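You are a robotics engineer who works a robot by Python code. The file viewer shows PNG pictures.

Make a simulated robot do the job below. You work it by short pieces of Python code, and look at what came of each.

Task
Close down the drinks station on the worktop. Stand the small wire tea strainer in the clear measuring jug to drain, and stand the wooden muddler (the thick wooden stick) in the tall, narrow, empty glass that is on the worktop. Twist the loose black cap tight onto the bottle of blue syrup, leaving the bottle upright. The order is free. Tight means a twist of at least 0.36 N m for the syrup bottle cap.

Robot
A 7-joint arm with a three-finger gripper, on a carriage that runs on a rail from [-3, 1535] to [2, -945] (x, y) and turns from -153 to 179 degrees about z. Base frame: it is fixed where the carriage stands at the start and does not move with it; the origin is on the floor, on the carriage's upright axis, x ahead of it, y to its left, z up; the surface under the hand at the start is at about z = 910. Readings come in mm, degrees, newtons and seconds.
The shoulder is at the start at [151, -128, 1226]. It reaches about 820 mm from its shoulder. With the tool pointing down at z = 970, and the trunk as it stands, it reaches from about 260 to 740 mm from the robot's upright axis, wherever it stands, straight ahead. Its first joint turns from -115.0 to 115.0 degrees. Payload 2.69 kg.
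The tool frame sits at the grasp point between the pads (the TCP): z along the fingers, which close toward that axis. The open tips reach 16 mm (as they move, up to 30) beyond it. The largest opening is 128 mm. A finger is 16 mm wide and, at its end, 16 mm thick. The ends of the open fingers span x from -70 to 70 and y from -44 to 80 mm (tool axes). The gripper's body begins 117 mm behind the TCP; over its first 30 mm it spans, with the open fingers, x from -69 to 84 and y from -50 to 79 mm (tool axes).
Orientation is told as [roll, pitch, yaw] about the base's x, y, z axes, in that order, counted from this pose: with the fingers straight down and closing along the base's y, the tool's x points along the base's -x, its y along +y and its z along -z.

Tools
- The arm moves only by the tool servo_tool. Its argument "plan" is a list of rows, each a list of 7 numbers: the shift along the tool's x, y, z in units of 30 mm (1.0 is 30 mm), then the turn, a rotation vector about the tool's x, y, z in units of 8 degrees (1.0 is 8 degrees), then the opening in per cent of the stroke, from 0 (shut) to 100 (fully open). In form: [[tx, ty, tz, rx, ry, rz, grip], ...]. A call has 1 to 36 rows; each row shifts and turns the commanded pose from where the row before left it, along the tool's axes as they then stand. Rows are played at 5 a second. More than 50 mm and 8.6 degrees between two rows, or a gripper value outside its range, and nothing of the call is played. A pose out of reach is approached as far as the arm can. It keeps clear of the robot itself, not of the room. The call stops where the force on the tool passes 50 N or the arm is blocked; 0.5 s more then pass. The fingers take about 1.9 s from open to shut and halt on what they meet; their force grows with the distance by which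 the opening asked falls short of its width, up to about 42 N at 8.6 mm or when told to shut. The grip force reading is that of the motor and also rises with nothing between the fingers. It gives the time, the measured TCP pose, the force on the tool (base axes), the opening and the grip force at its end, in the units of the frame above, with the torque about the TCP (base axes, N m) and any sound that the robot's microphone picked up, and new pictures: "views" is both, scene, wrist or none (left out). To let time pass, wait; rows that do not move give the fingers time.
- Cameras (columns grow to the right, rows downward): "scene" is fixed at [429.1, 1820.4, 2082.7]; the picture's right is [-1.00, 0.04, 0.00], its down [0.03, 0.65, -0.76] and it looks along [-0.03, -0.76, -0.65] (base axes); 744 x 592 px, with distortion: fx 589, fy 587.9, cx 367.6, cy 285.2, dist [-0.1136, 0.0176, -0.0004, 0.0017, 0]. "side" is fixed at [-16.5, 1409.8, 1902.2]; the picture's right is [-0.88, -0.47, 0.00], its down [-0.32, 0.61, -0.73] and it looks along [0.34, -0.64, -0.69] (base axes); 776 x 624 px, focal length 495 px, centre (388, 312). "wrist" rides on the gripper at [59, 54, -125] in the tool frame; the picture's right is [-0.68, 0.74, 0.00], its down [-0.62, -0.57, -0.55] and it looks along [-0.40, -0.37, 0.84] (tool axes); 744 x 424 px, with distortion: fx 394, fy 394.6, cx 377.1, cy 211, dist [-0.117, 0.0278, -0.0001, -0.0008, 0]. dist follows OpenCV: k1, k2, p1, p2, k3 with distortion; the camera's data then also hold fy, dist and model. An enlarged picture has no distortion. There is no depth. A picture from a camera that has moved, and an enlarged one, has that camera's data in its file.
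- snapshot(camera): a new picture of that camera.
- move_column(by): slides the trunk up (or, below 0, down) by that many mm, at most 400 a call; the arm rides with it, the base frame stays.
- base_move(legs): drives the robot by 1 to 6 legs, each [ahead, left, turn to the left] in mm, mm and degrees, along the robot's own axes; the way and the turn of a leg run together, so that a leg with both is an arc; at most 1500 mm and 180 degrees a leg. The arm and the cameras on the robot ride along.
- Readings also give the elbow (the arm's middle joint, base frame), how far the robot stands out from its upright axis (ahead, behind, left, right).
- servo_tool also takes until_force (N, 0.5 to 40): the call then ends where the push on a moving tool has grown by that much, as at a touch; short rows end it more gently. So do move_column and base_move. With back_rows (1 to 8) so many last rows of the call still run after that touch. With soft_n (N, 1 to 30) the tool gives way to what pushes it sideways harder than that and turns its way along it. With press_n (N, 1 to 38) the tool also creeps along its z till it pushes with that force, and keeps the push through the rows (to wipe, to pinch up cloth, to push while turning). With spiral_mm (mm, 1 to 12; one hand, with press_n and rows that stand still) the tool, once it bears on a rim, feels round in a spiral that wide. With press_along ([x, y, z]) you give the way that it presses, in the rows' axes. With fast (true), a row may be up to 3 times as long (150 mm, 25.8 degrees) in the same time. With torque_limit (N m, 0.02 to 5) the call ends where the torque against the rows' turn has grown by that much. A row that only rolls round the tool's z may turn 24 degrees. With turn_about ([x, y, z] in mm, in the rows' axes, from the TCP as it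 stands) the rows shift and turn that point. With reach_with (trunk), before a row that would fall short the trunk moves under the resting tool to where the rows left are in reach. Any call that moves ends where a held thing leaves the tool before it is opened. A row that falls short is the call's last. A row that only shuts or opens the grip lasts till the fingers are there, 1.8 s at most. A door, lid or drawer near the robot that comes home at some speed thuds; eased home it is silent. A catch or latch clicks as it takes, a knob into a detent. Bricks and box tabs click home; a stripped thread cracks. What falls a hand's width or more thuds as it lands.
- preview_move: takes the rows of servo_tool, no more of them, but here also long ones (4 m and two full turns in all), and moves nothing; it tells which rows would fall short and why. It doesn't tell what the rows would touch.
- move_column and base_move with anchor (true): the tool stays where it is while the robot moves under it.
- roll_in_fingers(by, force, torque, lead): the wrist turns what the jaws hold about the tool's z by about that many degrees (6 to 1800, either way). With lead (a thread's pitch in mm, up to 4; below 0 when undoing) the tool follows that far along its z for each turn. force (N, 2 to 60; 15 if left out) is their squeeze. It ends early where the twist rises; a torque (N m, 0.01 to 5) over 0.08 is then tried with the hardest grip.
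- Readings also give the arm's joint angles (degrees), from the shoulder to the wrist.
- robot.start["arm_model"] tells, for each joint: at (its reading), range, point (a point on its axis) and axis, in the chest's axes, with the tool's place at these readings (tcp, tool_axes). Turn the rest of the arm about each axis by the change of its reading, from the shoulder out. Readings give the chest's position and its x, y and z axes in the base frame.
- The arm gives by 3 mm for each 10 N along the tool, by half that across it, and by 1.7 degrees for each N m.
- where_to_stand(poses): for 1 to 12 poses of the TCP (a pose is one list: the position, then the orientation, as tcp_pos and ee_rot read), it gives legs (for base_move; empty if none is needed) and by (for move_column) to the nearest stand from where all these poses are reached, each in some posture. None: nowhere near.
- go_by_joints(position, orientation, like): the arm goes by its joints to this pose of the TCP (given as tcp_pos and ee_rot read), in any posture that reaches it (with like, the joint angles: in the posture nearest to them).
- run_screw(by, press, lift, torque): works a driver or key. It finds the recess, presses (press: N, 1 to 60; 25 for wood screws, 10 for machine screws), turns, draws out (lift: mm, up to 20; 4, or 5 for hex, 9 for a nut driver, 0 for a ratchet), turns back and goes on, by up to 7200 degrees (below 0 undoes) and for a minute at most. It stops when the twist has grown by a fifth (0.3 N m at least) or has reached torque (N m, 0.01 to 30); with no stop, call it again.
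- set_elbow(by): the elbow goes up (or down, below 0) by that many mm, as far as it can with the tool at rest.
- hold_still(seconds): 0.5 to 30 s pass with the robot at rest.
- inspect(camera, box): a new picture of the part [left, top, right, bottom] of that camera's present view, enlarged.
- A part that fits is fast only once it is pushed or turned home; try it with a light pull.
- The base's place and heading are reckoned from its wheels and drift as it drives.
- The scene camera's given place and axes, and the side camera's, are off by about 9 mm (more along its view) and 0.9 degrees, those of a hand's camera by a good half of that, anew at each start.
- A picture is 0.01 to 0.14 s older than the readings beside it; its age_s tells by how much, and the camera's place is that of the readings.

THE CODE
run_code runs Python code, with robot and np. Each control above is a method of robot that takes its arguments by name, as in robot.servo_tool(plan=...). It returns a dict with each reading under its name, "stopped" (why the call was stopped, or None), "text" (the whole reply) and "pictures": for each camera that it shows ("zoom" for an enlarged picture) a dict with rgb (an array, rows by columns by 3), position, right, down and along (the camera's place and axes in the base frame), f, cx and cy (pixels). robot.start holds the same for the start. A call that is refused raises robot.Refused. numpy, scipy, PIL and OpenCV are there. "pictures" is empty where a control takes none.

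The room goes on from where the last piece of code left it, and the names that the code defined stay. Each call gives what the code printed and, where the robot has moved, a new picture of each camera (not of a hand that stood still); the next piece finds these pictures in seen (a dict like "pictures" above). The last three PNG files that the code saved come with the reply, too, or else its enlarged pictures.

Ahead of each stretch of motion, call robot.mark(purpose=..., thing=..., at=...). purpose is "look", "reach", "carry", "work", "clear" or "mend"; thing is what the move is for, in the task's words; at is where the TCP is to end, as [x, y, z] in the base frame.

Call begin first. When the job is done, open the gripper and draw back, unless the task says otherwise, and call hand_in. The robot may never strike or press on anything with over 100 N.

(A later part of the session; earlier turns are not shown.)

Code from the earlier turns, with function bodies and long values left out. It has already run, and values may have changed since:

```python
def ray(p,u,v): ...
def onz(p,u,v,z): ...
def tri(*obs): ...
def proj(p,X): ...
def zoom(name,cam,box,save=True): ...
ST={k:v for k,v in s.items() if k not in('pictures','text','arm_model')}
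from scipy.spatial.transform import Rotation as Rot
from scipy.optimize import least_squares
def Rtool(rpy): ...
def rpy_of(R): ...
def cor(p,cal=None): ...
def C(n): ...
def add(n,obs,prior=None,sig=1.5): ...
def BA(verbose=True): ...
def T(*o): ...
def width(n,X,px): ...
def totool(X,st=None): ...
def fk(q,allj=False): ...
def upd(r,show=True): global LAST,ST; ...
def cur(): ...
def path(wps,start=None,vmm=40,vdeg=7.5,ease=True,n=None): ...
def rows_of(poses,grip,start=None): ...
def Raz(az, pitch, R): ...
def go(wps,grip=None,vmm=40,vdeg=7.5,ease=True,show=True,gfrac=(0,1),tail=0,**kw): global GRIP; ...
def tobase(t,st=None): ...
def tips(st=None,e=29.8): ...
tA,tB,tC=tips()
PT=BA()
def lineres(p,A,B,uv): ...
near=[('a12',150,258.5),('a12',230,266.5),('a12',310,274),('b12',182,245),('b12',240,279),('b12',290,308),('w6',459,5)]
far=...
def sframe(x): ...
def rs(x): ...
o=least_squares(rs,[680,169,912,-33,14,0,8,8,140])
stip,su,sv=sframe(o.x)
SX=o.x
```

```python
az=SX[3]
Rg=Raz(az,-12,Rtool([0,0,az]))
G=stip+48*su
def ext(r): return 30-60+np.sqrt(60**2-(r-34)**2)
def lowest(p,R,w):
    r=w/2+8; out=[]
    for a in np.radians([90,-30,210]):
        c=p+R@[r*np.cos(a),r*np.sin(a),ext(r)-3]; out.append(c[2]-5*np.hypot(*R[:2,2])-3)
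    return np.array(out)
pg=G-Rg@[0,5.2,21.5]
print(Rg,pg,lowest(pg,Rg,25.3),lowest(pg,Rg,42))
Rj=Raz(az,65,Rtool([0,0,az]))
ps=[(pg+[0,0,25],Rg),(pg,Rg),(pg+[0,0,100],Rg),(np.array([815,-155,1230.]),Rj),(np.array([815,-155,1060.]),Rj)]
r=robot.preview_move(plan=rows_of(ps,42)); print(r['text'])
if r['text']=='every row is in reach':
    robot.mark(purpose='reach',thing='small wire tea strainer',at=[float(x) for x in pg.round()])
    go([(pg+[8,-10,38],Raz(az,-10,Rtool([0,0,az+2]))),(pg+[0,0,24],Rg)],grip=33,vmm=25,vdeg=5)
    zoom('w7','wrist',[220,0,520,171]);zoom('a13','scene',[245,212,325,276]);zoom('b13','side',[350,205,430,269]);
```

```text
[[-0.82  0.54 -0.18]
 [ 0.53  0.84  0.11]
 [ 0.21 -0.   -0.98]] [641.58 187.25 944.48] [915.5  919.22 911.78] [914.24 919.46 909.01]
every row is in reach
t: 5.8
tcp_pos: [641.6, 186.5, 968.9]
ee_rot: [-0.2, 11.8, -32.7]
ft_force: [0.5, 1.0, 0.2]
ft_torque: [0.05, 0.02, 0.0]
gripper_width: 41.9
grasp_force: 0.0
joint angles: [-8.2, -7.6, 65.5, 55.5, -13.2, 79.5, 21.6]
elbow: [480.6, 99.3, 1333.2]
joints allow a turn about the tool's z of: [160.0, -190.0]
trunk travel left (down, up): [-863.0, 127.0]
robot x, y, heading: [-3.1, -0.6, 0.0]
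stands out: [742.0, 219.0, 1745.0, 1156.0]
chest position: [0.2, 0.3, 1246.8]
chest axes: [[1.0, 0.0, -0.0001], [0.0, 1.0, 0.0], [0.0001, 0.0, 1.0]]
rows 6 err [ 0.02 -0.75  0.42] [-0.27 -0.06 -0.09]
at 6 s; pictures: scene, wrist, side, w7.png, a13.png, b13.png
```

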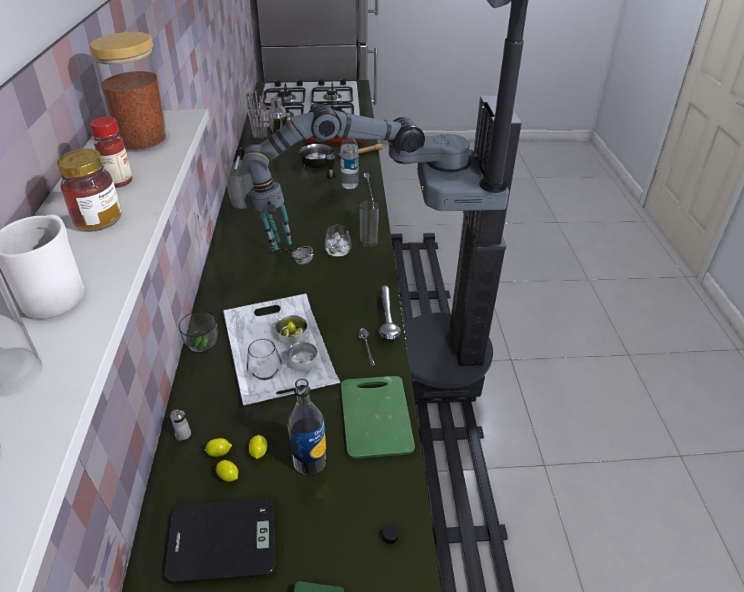

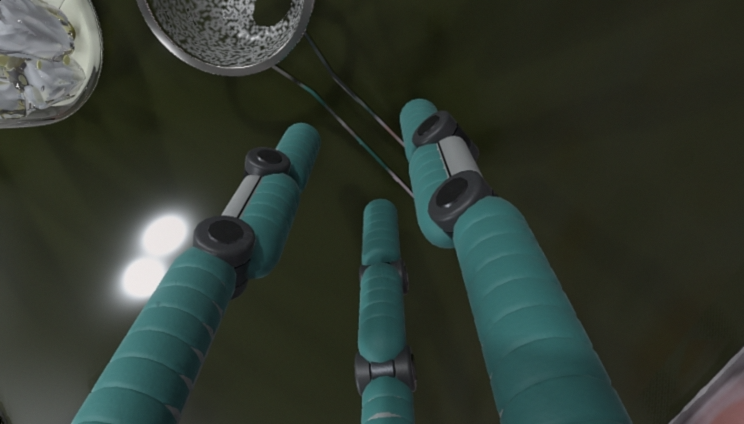

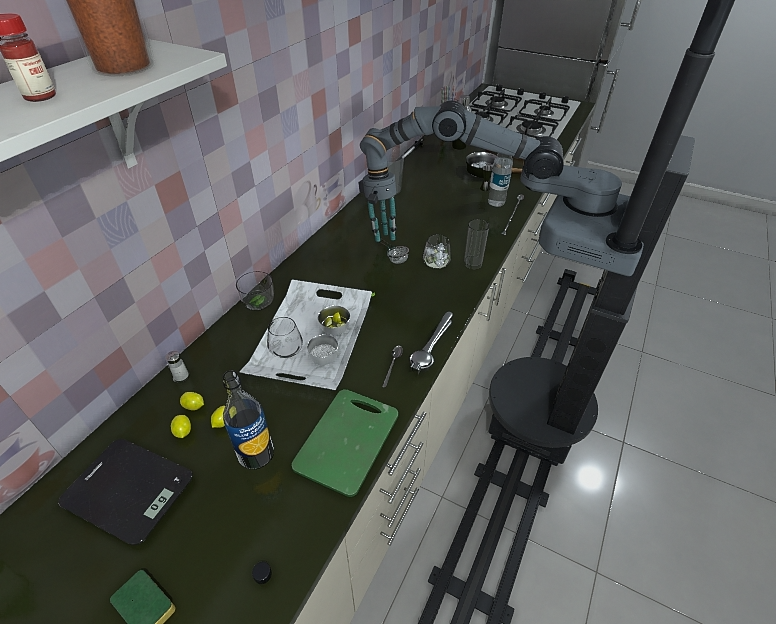

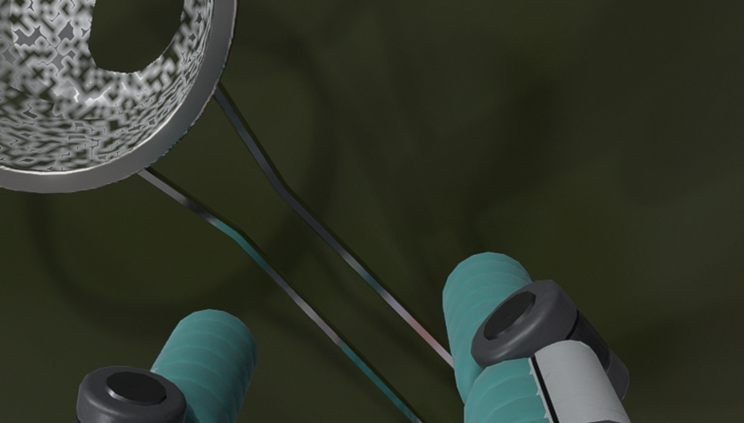

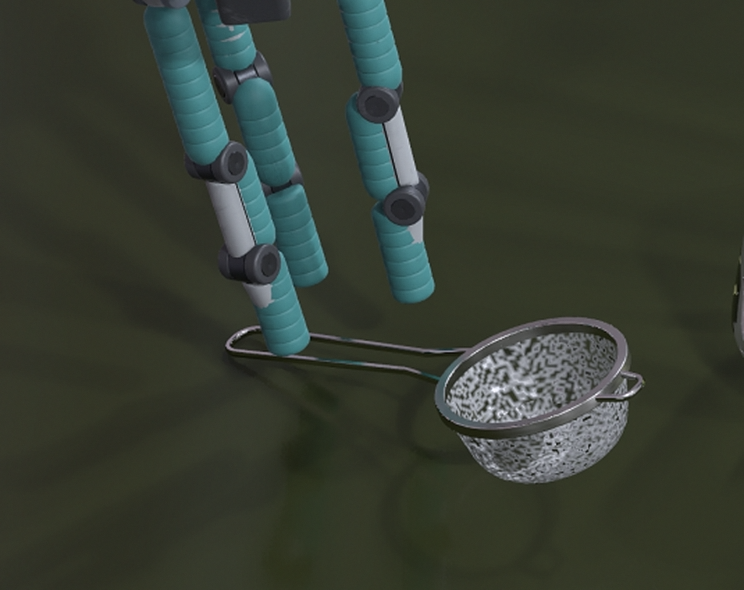

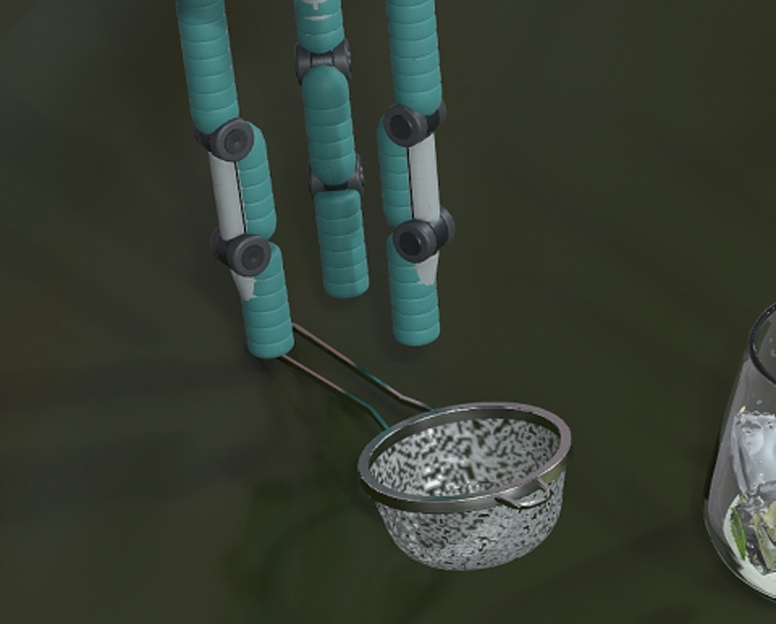

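```python
near+= [('w7',285,193),('w7',370,279),('w7',448,359)]; far+=[('w7',245,242),('w7',338,342),('w7',412,415)]
print(np.array(rs(SX)))
o=least_squares(rs,SX);print(o.x,o.fun)
stip,su,sv=sframe(o.x); SX=o.x
G=stip+48*su; pg=G-Rg@[0,5.2,21.5]; print(G,pg,lowest(pg,Rg,25.3))
print('kinks',T(('w7',278,185),('a13',411,369),('b13',371,409)),T(('w7',237,234),('a13',429,351),('b13',404,399)))
print([proj(C(n),tips()).round() for n in('a13','b13','w7')])
```

```text
[ 0.14  0.07 -0.5   1.27  0.7  -0.05 -0.63  0.54  0.35 -0.58 -0.74 -0.04  0.17 -0.79  0.03 -0.04  0.11  0.49  2.11 -2.49 -1.52  0.15  0.5  -0.58
  0.07  0.08  0.16  1.53]
[679.81 168.9  911.81 -32.67  14.09   3.18   7.21   6.04 141.92] [ 0.26  0.1  -0.57  1.41  0.71 -0.15 -0.47  0.2   0.17 -0.61 -0.41  0.12  0.16 -0.43  0.18 -0.11  0.68  1.11  1.86 -2.42 -1.2   0.11  0.42 -0.52
  0.15  0.21  0.17  1.59]
[640.62 194.03 923.49] [641.59 187.24 944.52] [915.54 919.26 911.83]
kinks (array([610.3, 220.5, 932.5]), [0.4, 1.1, 0.7]) (array([604.1, 209.3, 931.8]), [0.8, 0.8, 0.1])
[array([[292., 345.],
       [416., 293.],
       [311., 278.]]), array([[274., 349.],
       [420., 337.],
       [349., 290.]]), array([[484., 296.],
       [212., 352.],
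       [395., 520.]])]
at 6 s; pictures: none, as the robot has not moved
```

```python
poses=[(pg+[0,0,h],Rg) for h in (17,10,5.5,3.5,2.5,1.2,0.3,0.3,0.3,0.3)]
g=[33,33,33,33,27,21,16,13,13,13]
upd(robot.servo_tool(plan=rows_of(poses,g))); GRIP=13
print(lowest(*cur(),ST['gripper_width']))
zoom('w8','wrist',[220,40,520,211]);zoom('a14','scene',[245,212,325,276]);zoom('b14','side',[350,205,430,269]);
```

```text
t: 8.5
tcp_pos: [642.2, 186.6, 947.1]
ee_rot: [0.6, 12.1, -32.5]
ft_force: [0.0, 1.5, 4.5]
mean force: [0.03, 0.86, 4.26]
ft_torque: [0.1, -0.03, -0.05]
gripper_width: 28.6
grasp_force: 37.4
joint angles: [-8.0, -7.4, 68.4, 55.2, -11.0, 76.2, 21.4]
elbow: [486.9, 93.4, 1318.8]
joints allow a turn about the tool's z of: [160.0, -190.0]
trunk travel left (down, up): [-863.0, 127.0]
robot x, y, heading: [-3.1, -0.6, 0.0]
stands out: [742.0, 219.0, 1745.0, 1156.0]
chest position: [-0.4, 0.3, 1246.8]
chest axes: [[1.0, 0.0, 0.0004], [0.0, 1.0, 0.0], [-0.0004, 0.0, 1.0]]
[918.01 921.71 913.62]
at 9 s; pictures: scene, wrist, side, w8.png, a14.png, b14.png
```

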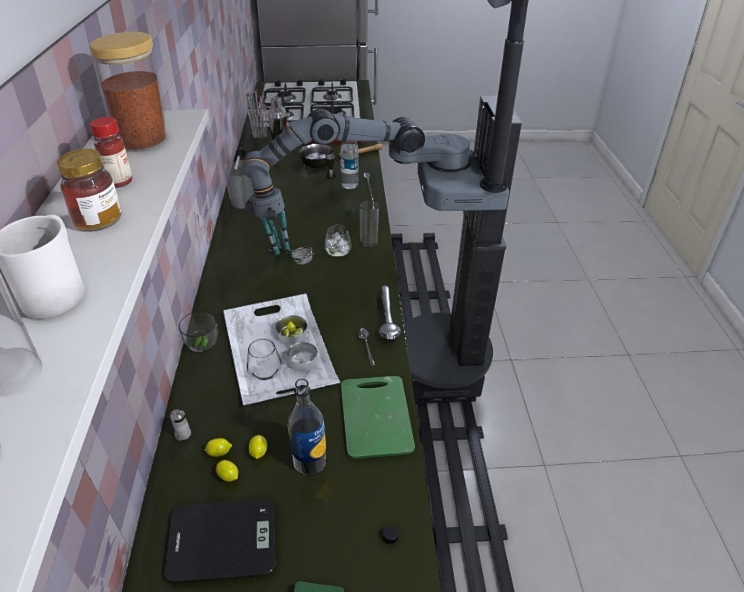

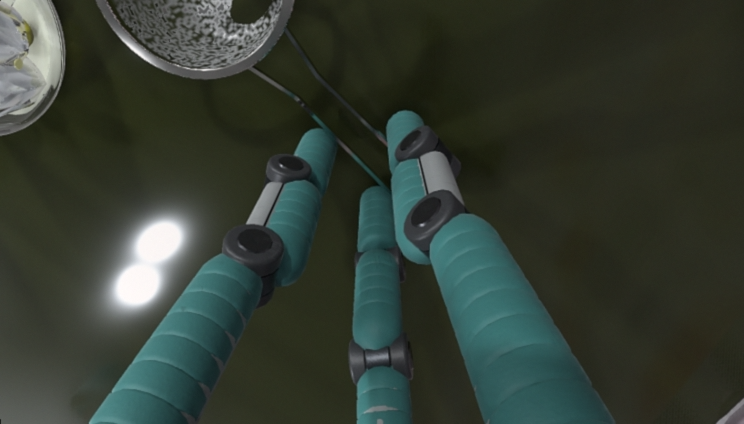

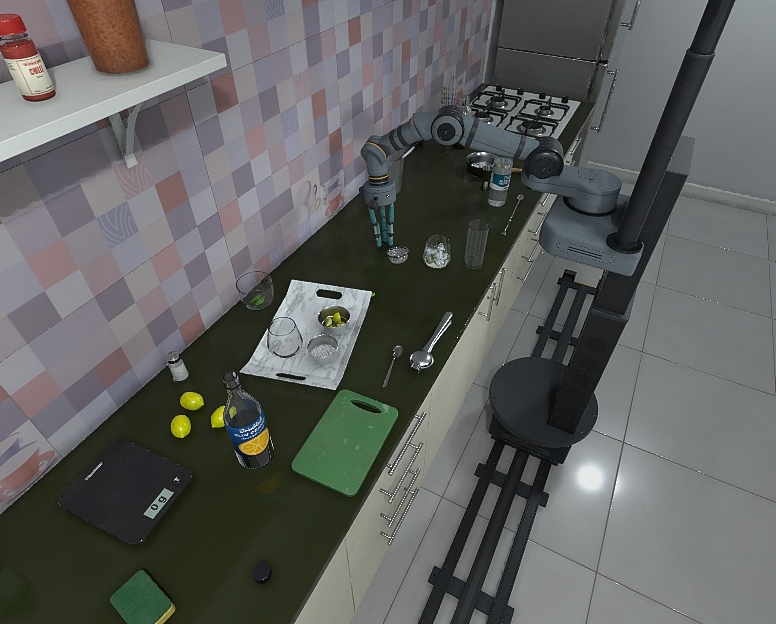

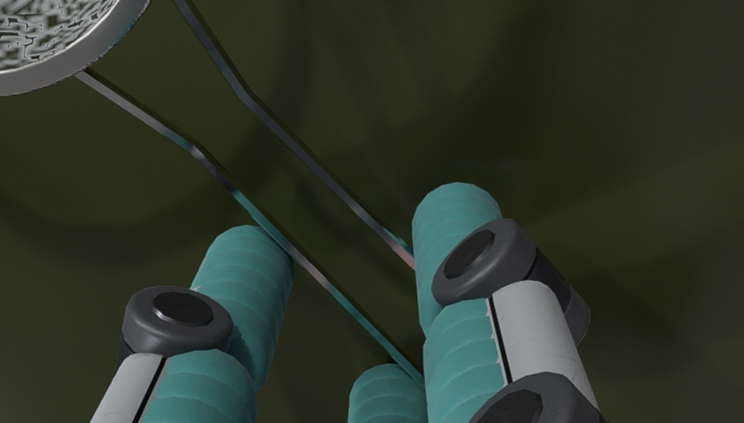

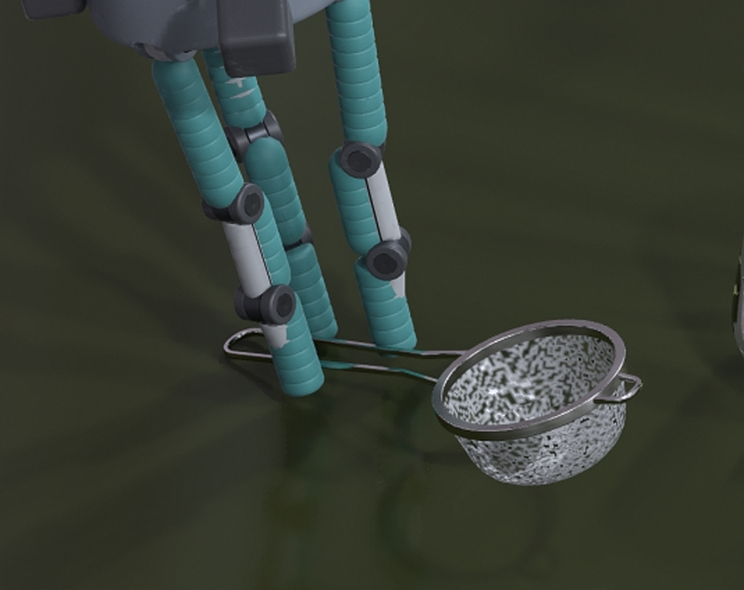

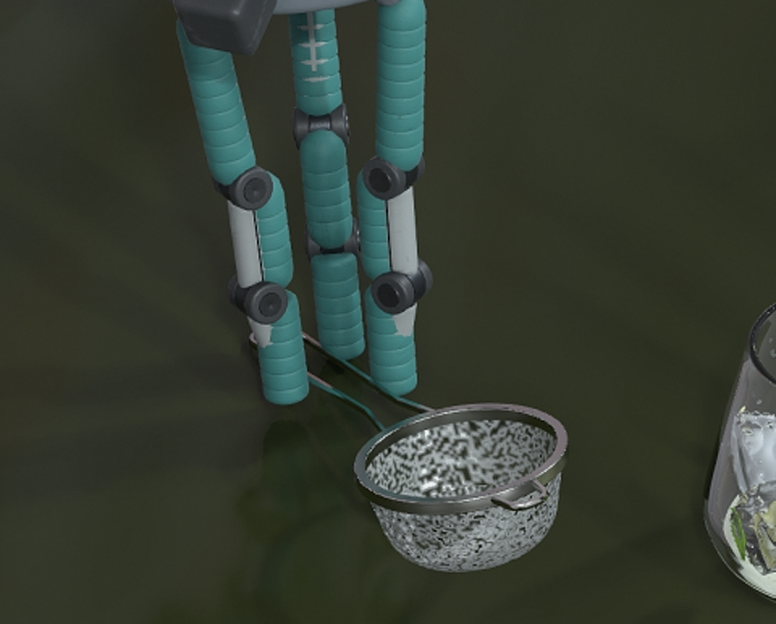

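```python
def fitcircle(obs,x0,extra=None):
    def r(x):
        out=[np.linalg.norm(onz(C(n),u,v,x[2])[:2]-x[:2])-x[3] for n,u,v in obs]
        return out+(list(extra(x)) if extra else [])
    o=least_squares(r,x0); return o.x,o.fun
jr=[('a2',202,215),('a2',230,250),('a2',280,264),('a2',330,266),('a2',380,258),('a2',430,237),('a2',465,195),('a2',450,170),('a2',220,183),
    ('b2',200,182),('b2',225,219),('b2',280,241),('b2',340,246),('b2',400,238),('b2',450,215),('b2',470,182),('b2',225,146)]
JUG,e=fitcircle(jr,[801,-143,1055,58]);print(JUG,e)
jb=[('a2',270,483),('a2',300,512),('a2',370,523),('a2',440,503),('a2',473,463),('a2',440,433),('a2',380,426),('a2',310,440),('b2',229,475),('b2',260,512),('b2',335,528),('b2',405,513),('b2',437,478),('b2',400,442),('b2',330,429),('b2',265,440)]
print(fitcircle(jb,[801,-143,915,48]))
rim=T(('a14',528,375),('b14',461,452));hook=T(('a14',635,392),('b14',532,505));print(rim,hook)
S_rim=totool(rim[0]);S_hook=totool(hook[0]);S_tip=totool(stip+[1,1,0]);print(S_rim,S_hook,S_tip)
def strainer_pts():
    u=(S_rim-S_tip);u/=np.linalg.norm(u);v=np.array([0,1.,0]);v-=u*(u@v);v/=np.linalg.norm(v);w=np.cross(u,v)
    pts=[S_hook+u*1.5,S_tip]
    for rad,dep in((35.5,0),(35.5,5),(32,18),(26,30),(15,36)):
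        for a in np.radians(np.arange(0,360,15)): pts.append(S_rim+rad*(u*np.cos(a)+v*np.sin(a))+dep*w)
    return np.array(pts)
def finger_pts(w):
    r=w/2+8;e=ext(r);pts=[]
    for a in np.radians([90,-30,210]):
        er=np.array([np.cos(a),np.sin(a),0]);et=np.array([-np.sin(a),np.cos(a),0]);ez=np.array([0,0,1.])
        for z in np.arange(e,e-82,-3):
            kn=min(abs(z-(e-39)),abs(z-(e-81)))<8
            for dr in(-8,14 if kn else (10 if z<e-25 else 8)):
                for dt in((-10,10) if kn else(-8,8)): pts.append(er*(r+dr)+et*dt+ez*z)
        for f in np.linspace(0,1,20):
            for dr in(-9,9):
                for dt in(-8,8): pts.append(er*((r+6)*(1-f)+41*f+dr)+et*dt+ez*((e-81)*(1-f)-117*f))
    return np.array(pts)
def body_pts():
    pts=[[55*np.cos(a),55*np.sin(a),z] for a in np.radians(np.arange(0,360,20)) for z in(-117,-150,-185)]
    pts+=[[x,y,z] for x in(45,84) for y in(35,79) for z in(-115,-158)]
    return np.array(pts)
def cup_clear(pts,c,rtop,rbot,zb):
    rho=np.linalg.norm(pts[:,:2]-c[:2],axis=1);q=np.stack([rho,pts[:,2]],1)
    a=np.array([rbot,zb]);b=np.array([rtop,c[2]]);t=np.clip((q-a)@(b-a)/((b-a)@(b-a)),0,1)
    return np.linalg.norm(q-(a+t[:,None]*(b-a)),axis=1).min()
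azj=-30
ej=np.array([np.cos(np.radians(azj)),np.sin(np.radians(azj)),0])
for al in (15,20,25,30):
  for off in (30,36,42):
    R=Raz(azj,90-al,Rtool([0,0,azj]))
    for zg in np.arange(1100,1030,-1.):
        p=np.array([JUG[0],JUG[1],zg])+ej*off-R@[0,5,25]
        if cup_clear(np.vstack([finger_pts(38),body_pts()])@R.T+p,JUG,JUG[3],48,913)<4: break
    sp=strainer_pts()@R.T+p
    print(al,off,zg,p,'low',sp[:,2].min().round(1),'hook off',((sp[0]-JUG[:3])@ej).round(1),'wallclear',cup_clear(sp,JUG,JUG[3],48,913).round(1))
```

```text
[ 801.42 -144.26 1055.55   58.57] [ 0.02  0.03 -0.13  0.44  0.29 -0.58  0.6  -0.53 -0.23 -0.48 -0.68  0.43  0.24 -0.08 -0.5   0.4   0.74]
(array([ 802.76, -146.77,  911.96,   45.72]), array([ 1.89, -1.37, -1.47, -1.27,  1.71,  0.52, -1.23,  0.98,  1.81,  0.05, -0.08,  0.15,  1.82, -1.4 , -2.13,  0.01]))
(array([565.2, 243.3, 945. ]), [0.2, 0.2]) (array([525.7, 270.4, 955.5]), [0.2, 0.2])
[92.85  6.22 22.12] [141.86   7.85  21.9 ] [-48.01   6.39  25.87]
15 30 1078.0 [ 803.99 -151.51 1084.47] low 940.3 hook off -10.1 wallclear 10.6
15 36 1077.0 [ 809.18 -154.51 1083.47] low 939.3 hook off -4.1 wallclear 5.3
15 42 1076.0 [ 814.38 -157.51 1082.47] low 938.3 hook off 1.9 wallclear 0.1
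20 30 1071.0 [ 804.55 -151.84 1079.55] low 937.4 hook off -22.0 wallclear 16.0
20 36 1069.0 [ 809.75 -154.84 1077.55] low 935.4 hook off -16.0 wallclear 11.4
20 42 1068.0 [ 814.95 -157.84 1076.55] low 934.4 hook off -10.0 wallclear 6.4
25 30 1064.0 [ 805.28 -152.26 1074.57] low 935.4 hook off -33.4 wallclear 13.5
25 36 1062.0 [ 810.47 -155.26 1072.57] low 933.4 hook off -27.4 wallclear 15.4
25 42 1060.0 [ 815.67 -158.26 1070.57] low 931.4 hook off -21.4 wallclear 12.1
30 30 1057.0 [ 806.15 -152.76 1069.5 ] low 934.4 hook off -44.4 wallclear 5.1
30 36 1054.0 [ 811.34 -155.76 1066.5 ] low 931.4 hook off -38.4 wallclear 10.8
30 42 1054.0 [ 816.54 -158.76 1066.5 ] low 931.4 hook off -32.4 wallclear 14.6
at 9 s; pictures: none, as the robot has not moved
```

```python
Rj=Raz(azj,65,Rtool([0,0,azj]))
pj=np.array([JUG[0],JUG[1],1061.])+ej*39-Rj@[0,5,25]
Rj0=Raz(azj,70,Rtool([0,0,azj]))
pj0=np.array([JUG[0],JUG[1],1215.])+ej*32-Rj0@[0,5,25]
p0,_=cur()
wps=[(p0+[3,-3,45],Raz(az,-8,Rtool([0,0,az]))),(np.array([705,70,1150.]),Raz(-31,32,Rtool([0,0,-31]))),(pj0+[-35,60,4],Raz(azj,62,Rtool([0,0,azj]))),(pj0,Rj0)]
poses=path(wps,vmm=36,vdeg=7)
for p,R in poses:
    sp=strainer_pts()@R.T+p; print(p,sp[:,2].min().round(),cup_clear(sp,JUG,JUG[3],48,913).round())
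r=robot.preview_move(plan=rows_of(poses+[(pj,Rj)],13)); print(r['text'])
if r['text']=='every row is in reach':
    robot.mark(purpose='carry',thing='small wire tea strainer',at=[float(x) for x in pj.round()])
    go(wps,vmm=36,vdeg=7)
    zoom('a15','scene',[180,100,320,212]);zoom('b15','side',[325,85,465,197]);
```

```text
[642.63 186.35 958.74] 917.0 286.0
[644.21 184.68 981.93] 937.0 281.0
[ 648.94  178.31 1015.87] 963.0 268.0
[ 657.06  164.4  1046.83] 985.0 248.0
[ 666.82  146.38 1074.04] 1000.0 224.0
[ 677.25  126.33 1098.08] 1013.0 203.0
[ 688.24  104.54 1120.21] 1025.0 186.0
[ 699.85   80.83 1141.24] 1038.0 173.0
[ 711.69   54.97 1161.51] 1050.0 167.0
[ 722.54   27.8  1180.63] 1063.0 147.0
[ 733.23   -0.6  1197.97] 1075.0 117.0
[ 744.44  -30.26 1212.66] 1086.0 88.0
[ 756.87  -61.12 1223.28] 1091.0 63.0
[ 771.19  -92.64 1227.55] 1091.0 44.0
[ 788.02 -123.27 1227.02] 1087.0 32.0
[ 800.15 -143.07 1225.2 ] 1084.0 37.0
[ 806.29 -152.84 1223.55] 1081.0 46.0
every row is in reach
t: 12.5
tcp_pos: [807.5, -151.2, 1222.3]
ee_rot: [-1.2, -69.9, -28.5]
ft_force: [-1.0, 0.6, -0.2]
ft_torque: [-0.03, -0.02, -0.02]
gripper_width: 28.6
grasp_force: 37.5
joint angles: [16.3, -19.9, 33.3, 104.8, -136.5, 45.2, 132.1]
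elbow: [398.1, -34.2, 1468.8]
joints allow a turn about the tool's z of: [120.0, -310.0]
trunk travel left (down, up): [-863.0, 127.0]
robot x, y, heading: [-3.1, -0.6, 0.0]
stands out: [848.0, 219.0, 1745.0, 1156.0]
chest position: [-0.0, 0.5, 1246.6]
chest axes: [[1.0, 0.0, 0.0001], [0.0, 1.0, -0.0002], [-0.0001, 0.0002, 1.0]]
rows 17 err [ 1.21  1.64 -1.25] [-0.31  0.29  0.37]
at 12 s; pictures: scene, wrist, side, a15.png, b15.png
```

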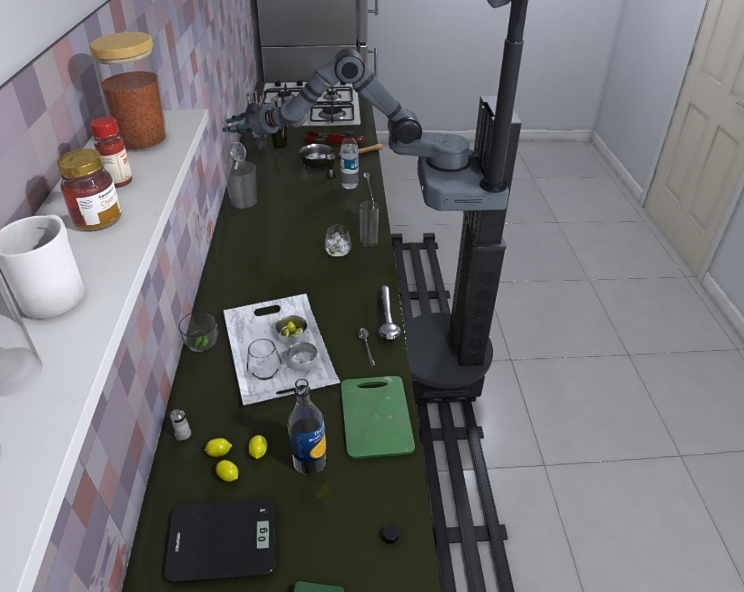

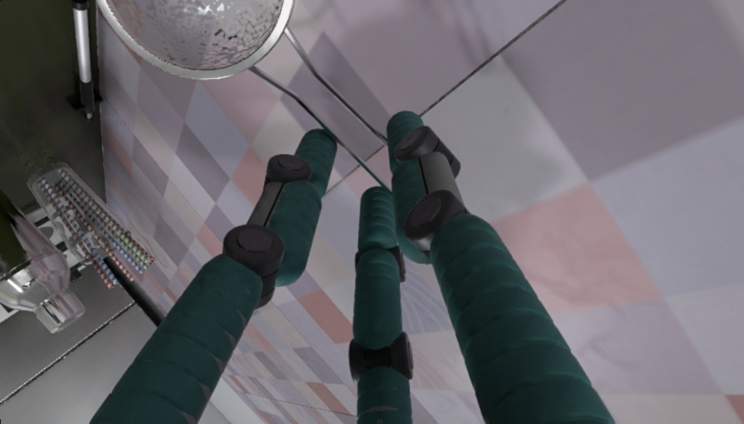

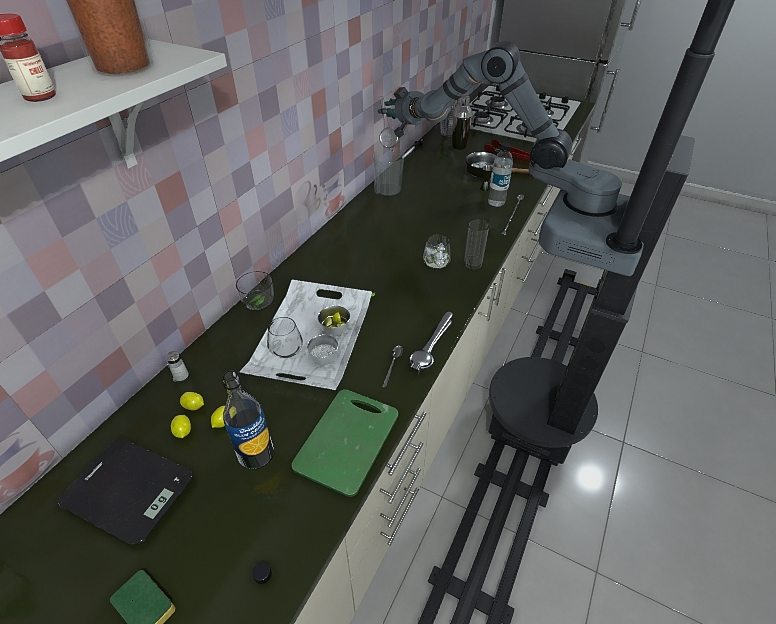

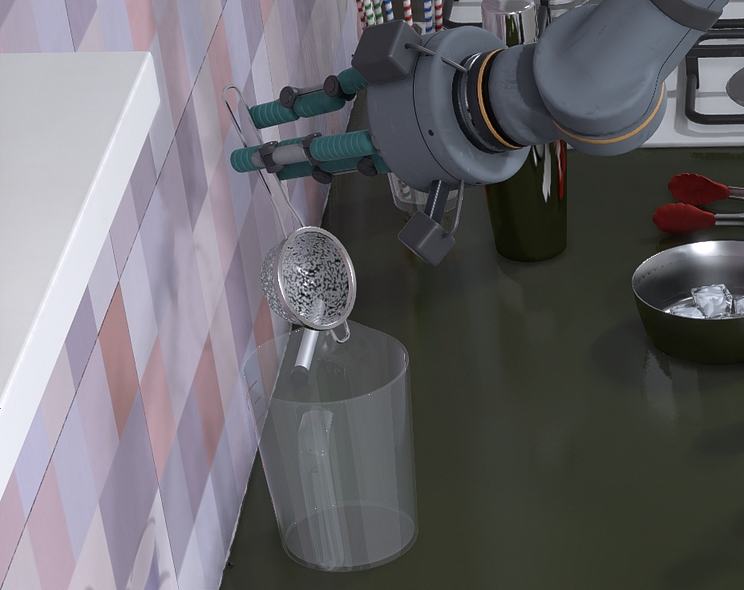

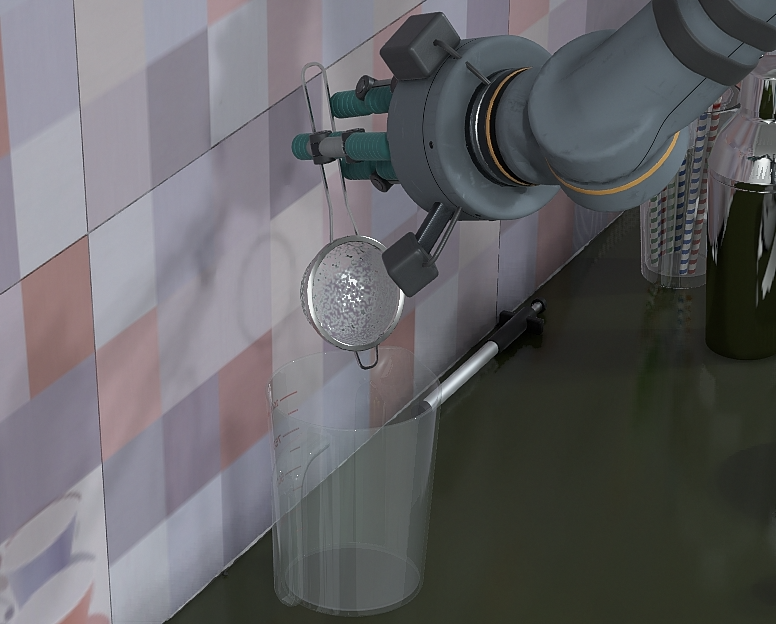

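```python
print('hook',T(('a15',343,341),('b15',368,367)),tobase(S_hook))
print('tip',T(('a15',230,87),('b15',314,64)),tobase(S_tip))
print('rim',T(('a15',317,278),('b15',356,293)),tobase(S_rim))
print('jug',T(('a15',326,363),('b15',355,390)),JUG)
for n in('a15','b15'): print(proj(C(n),[tobase(S_hook),tobase(S_tip),tobase(S_rim),JUG[:3]]).round(1))
poses=path([(pj,Rj)],vmm=25,vdeg=5)
for p,R in poses:
    sp=strainer_pts()@R.T+p; print(p,sp[:,2].min().round(),cup_clear(sp,JUG,JUG[3],48,913).round(1),cup_clear(np.vstack([finger_pts(29),body_pts()])@R.T+p,JUG,JUG[3],48,913).round(1))
print(robot.preview_move(plan=rows_of(poses,13))['text'])
```

```text
hook (array([ 785.2, -134.1, 1079.1]), [0.2, 0.2]) [ 786.39 -131.33 1081.5 ]
tip (array([ 842.8, -167.8, 1254.6]), [0.3, 0.3]) [ 846.25 -165.59 1258.45]
rim (array([ 798.4, -141.7, 1124.3]), [0.1, 0.1]) [ 800.56 -140.89 1127.46]
jug (array([ 802.3, -148.5, 1053.7]), [0.5, 0.5]) [ 801.42 -144.26 1055.55   58.57]
[[340.6 339.6]
 [223.8  82.6]
 [313.3 274.4]
 [326.5 364.2]]
[[364.5 365.4]
 [307.5  58.7]
 [352.5 288.4]
 [353.4 389.6]]
[ 807.77 -151.46 1215.12] 1073.0 41.8 124.8
[ 808.3  -151.99 1200.77] 1059.0 37.7 110.7
[ 809.09 -152.79 1179.23] 1038.0 25.9 89.8
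[ 809.89 -153.58 1157.7 ] 1017.0 20.0 69.3
[ 810.68 -154.38 1136.17] 996.0 18.7 50.0
[ 811.48 -155.17 1114.63] 974.0 17.3 32.0
[ 812.27 -155.97 1093.1 ] 953.0 15.9 17.3
[ 812.81 -156.5  1078.74] 939.0 15.0 12.6
[ 813.07 -156.76 1071.57] 932.0 14.5 7.4
every row is in reach
at 12 s; pictures: scene, wrist, side
```

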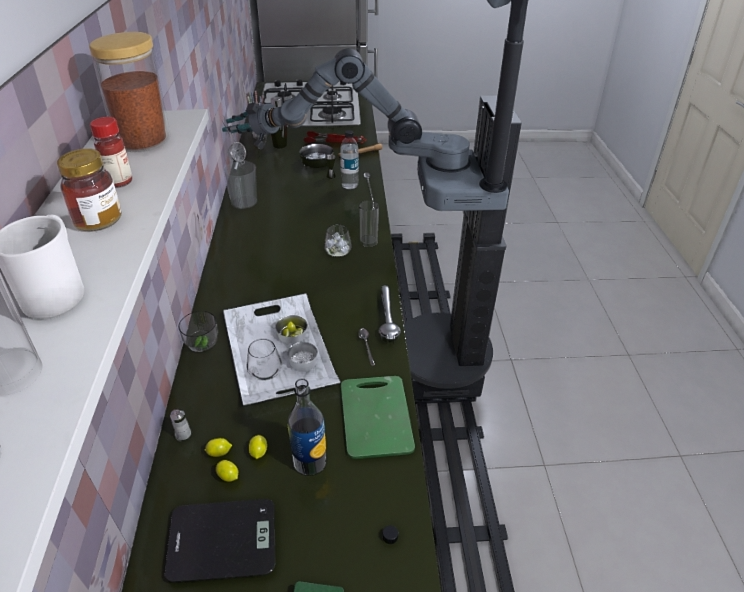

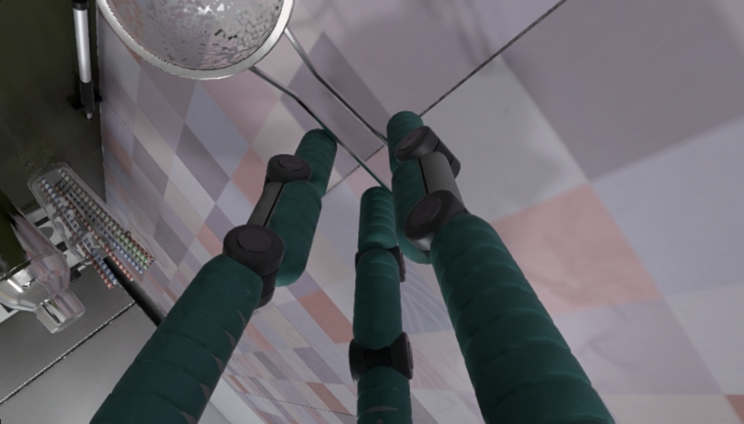

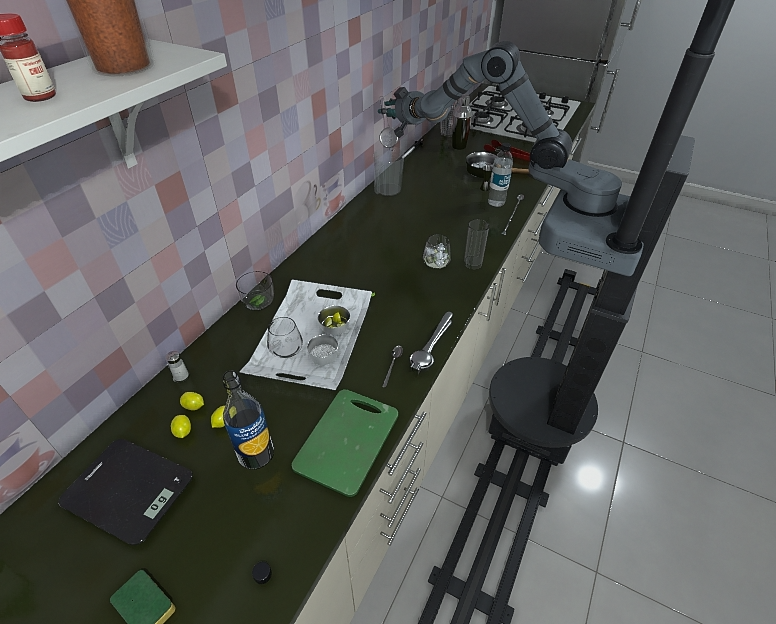

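```python
pj=pj+[2,1,2.5]
go([(pj,Rj)],vmm=24,vdeg=5)
zoom('a16','scene',[200,140,290,212]);zoom('b16','side',[350,130,440,202]);
```

```text
t: 14.6
tcp_pos: [816.6, -155.2, 1074.4]
ee_rot: [0.2, -65.3, -30.4]
ft_force: [0.9, -0.1, 0.7]
ft_torque: [-0.02, -0.01, -0.02]
gripper_width: 28.6
grasp_force: 37.3
joint angles: [20.7, -25.0, 54.6, 98.5, -146.7, 52.1, 145.0]
elbow: [460.7, -38.1, 1383.8]
joints allow a turn about the tool's z of: [30.0, -320.0]
trunk travel left (down, up): [-863.0, 127.0]
robot x, y, heading: [-3.1, -0.6, 0.0]
stands out: [858.0, 219.0, 1745.0, 1156.0]
chest position: [0.2, 0.2, 1246.6]
chest axes: [[1.0, 0.0, -0.0001], [0.0, 1.0, 0.0001], [0.0001, -0.0001, 1.0]]
rows 9 err [1.53 0.56 0.33] [-0.08 -0.3  -0.22]
at 15 s; pictures: scene, wrist, side, a16.png, b16.png
```

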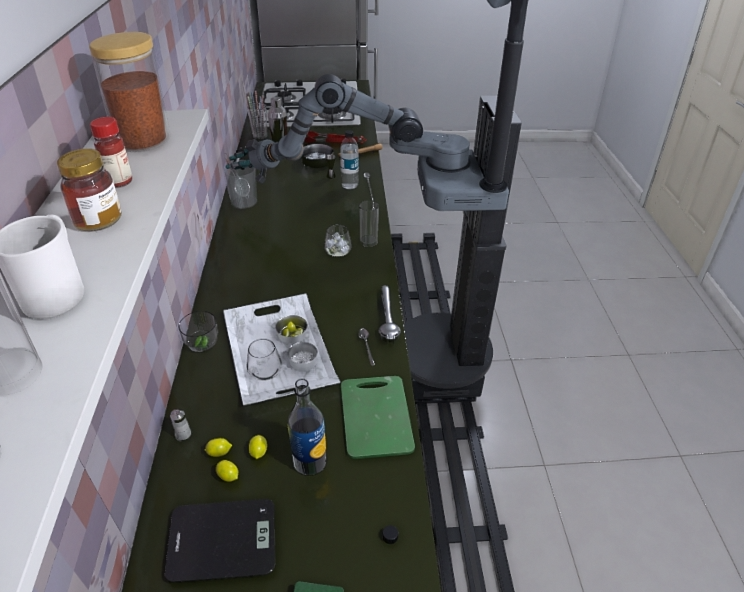

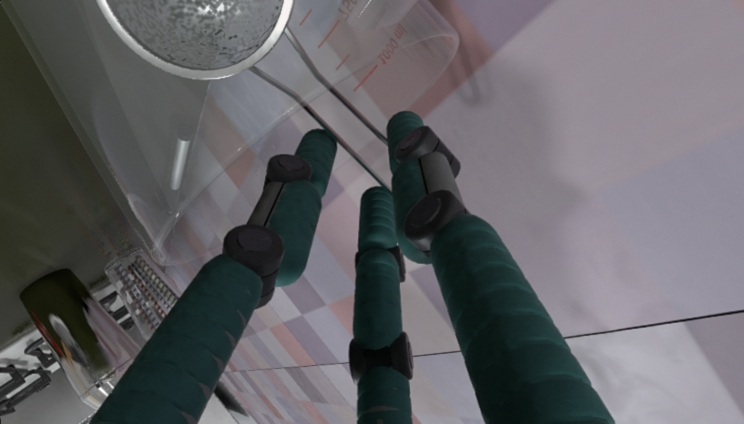

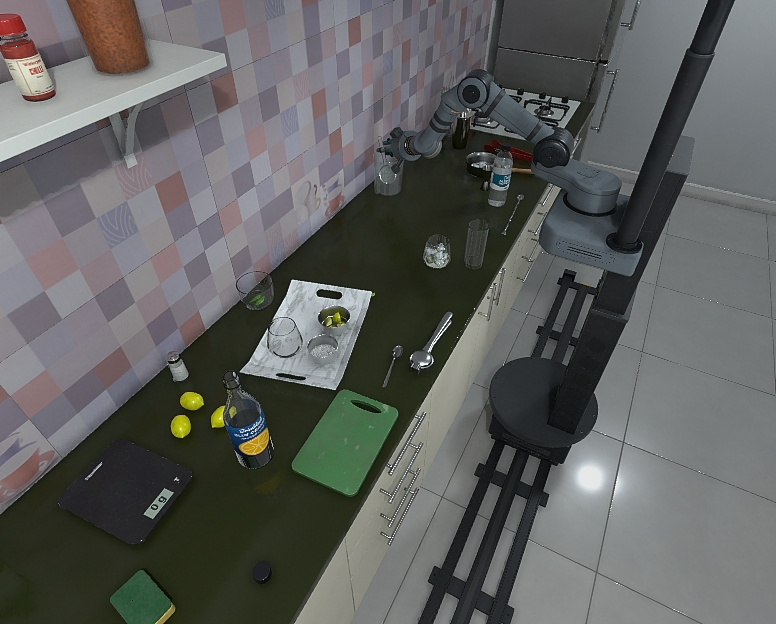

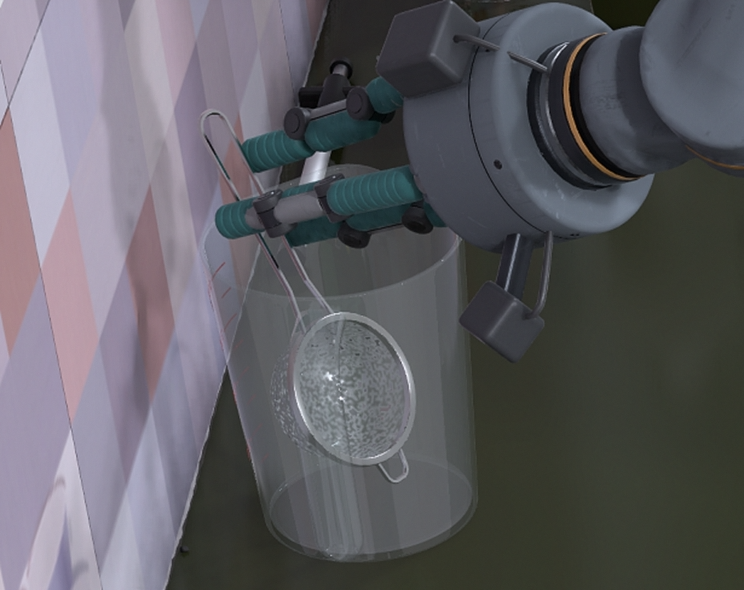

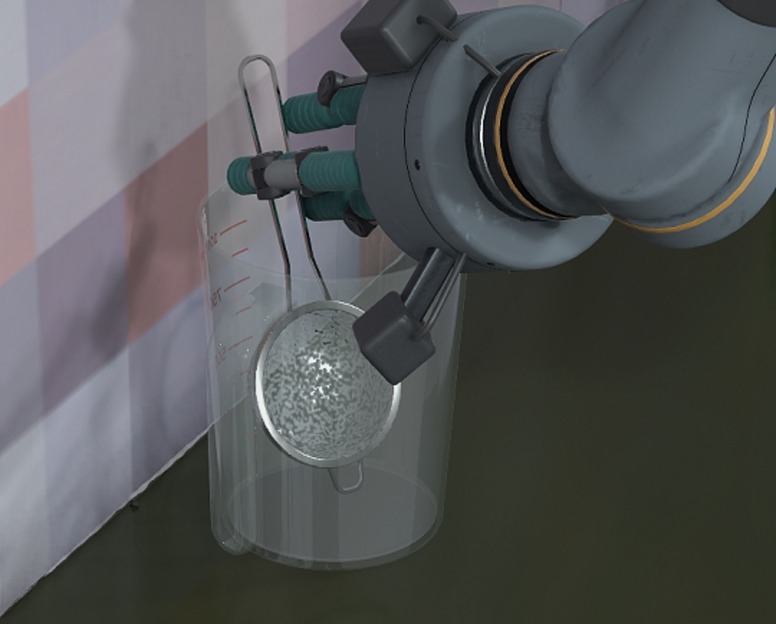

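```python
Mh=T(('a3',238,258),('w1',447,285))[0]; Mk=T(('a3',588,183),('b3',662,281))[0]
ma=(Mh-Mk)/np.linalg.norm(Mh-Mk); maz=np.degrees(np.arctan2(ma[1],ma[0])); print(Mh,Mk,maz)
Rm=Rtool([0,0,maz])
pm=Mh-31*ma-Rm@[0,8.4,0]; pm[2]=943; print(pm)
Rp=Raz(60,82,Rtool([0,0,60]))
print(robot.where_to_stand(poses=[[*map(float,pm),*map(float,rpy_of(Rm))],[335,130,1105,*map(float,rpy_of(Rp))],[335,130,1260,*map(float,rpy_of(Rp))]])['text'])
p0,R_=cur()
wps=[(p0-R_[:,2]*35+[0,0,28],R_),(np.array([610,-130,1200.]),Raz(-45,36,Rtool([0,0,-8]))),(np.array([pm[0],pm[1]+430,1235.]),Rm)]
poses=path(wps,vmm=42,vdeg=7.5)
print([cup_clear(np.vstack([finger_pts(38),body_pts()])@R.T+p-[2,1,2.5],JUG,JUG[3],48,913).round(1) for p,R in [(p0,R_)]+poses[:6]])
r=robot.preview_move(plan=rows_of(poses,29));print(r['text'],len(poses))
```

```text
[ 436.7 -493.7  922.5] [ 248.2 -575.3  921.6] 23.407364085113624
[ 411.59 -513.72  943.  ]
legs: [[0.4, -223.4, 0.0]]
by: -100.0
[np.float64(4.4), np.float64(12.5), np.float64(27.3), np.float64(41.3), np.float64(54.6), np.float64(80.5), np.float64(96.5)]
every row is in reach 16
at 15 s; pictures: scene, wrist, side
```

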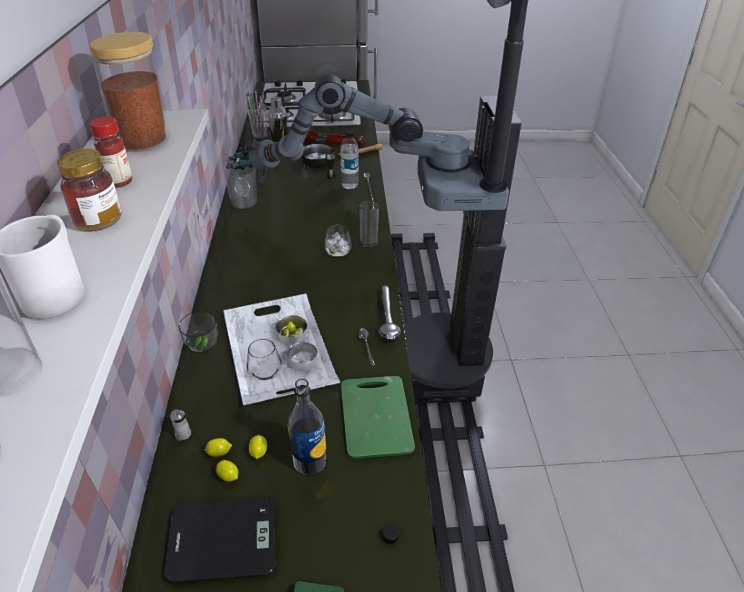

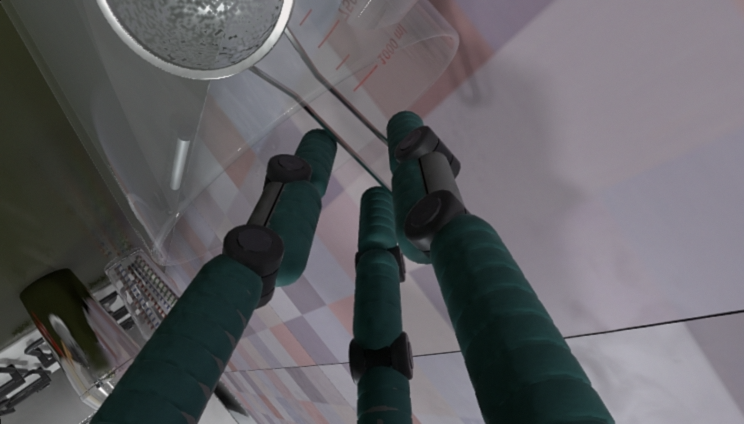

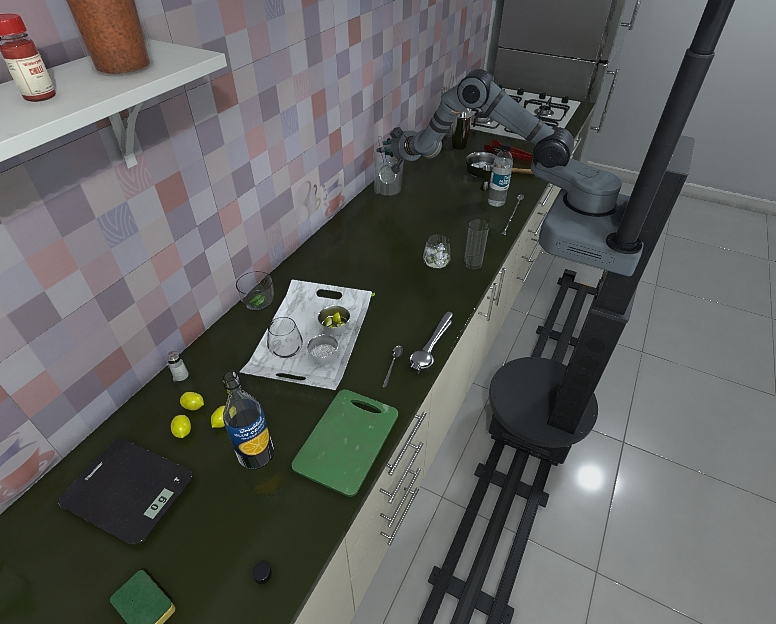

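```python
Rm=Rtool([0,0,maz-60])
moff=8.4*np.array([np.cos(np.radians(210)),np.sin(np.radians(210)),0])
pm=Mh-31*ma-Rm@moff; pm[2]=943.5; print(pm)
def Rmud(phi,pitch): return Raz(phi,pitch,Rtool([0,0,phi-60]))
p0,R_=cur()
wps=[(p0-R_[:,2]*35+[0,0,28],R_),(np.array([660,-230,1150.]),Raz(-52,40,Rtool([0,0,-36]))),(np.array([480,-450,1090.]),Raz(-70,8,Rm)),(pm+[0,0,45],Rm)]
poses=path(wps,vmm=42,vdeg=7.5)
print(robot.preview_move(plan=rows_of(poses+[(pm,Rm)],29))['text'],len(poses))
for phi,yrel in((-45,-560),(-60,-560),(-75,-560),(-90,-560),(-30,-500)):
    w2=[(pm+[0,0,50],Rm),(np.array([400,-540,1200.]),Rmud((maz+phi)/2-5,38)),(np.array([340,yrel,1350.]),Rmud(phi,88))]
    ps=path(w2,start=(pm,Rm),vmm=60,vdeg=12)
    fin=[(np.array([340,yrel,1250.]),Rmud(phi,88)),(np.array([340,yrel,1105.]),Rmud(phi,80))]
    print(phi,len(ps),robot.preview_move(plan=rows_of(poses[1::2]+[(pm,Rm)]+ps+fin,29))['text'])
```

```text
[ 404.91 -498.31  943.5 ]
every row is in reach 18
-45 13 every row is in reach
-60 14 every row is in reach
-75 15 every row is in reach
-90 16 every row is in reach
-30 12 every row is in reach
at 15 s; pictures: scene, wrist, side
```

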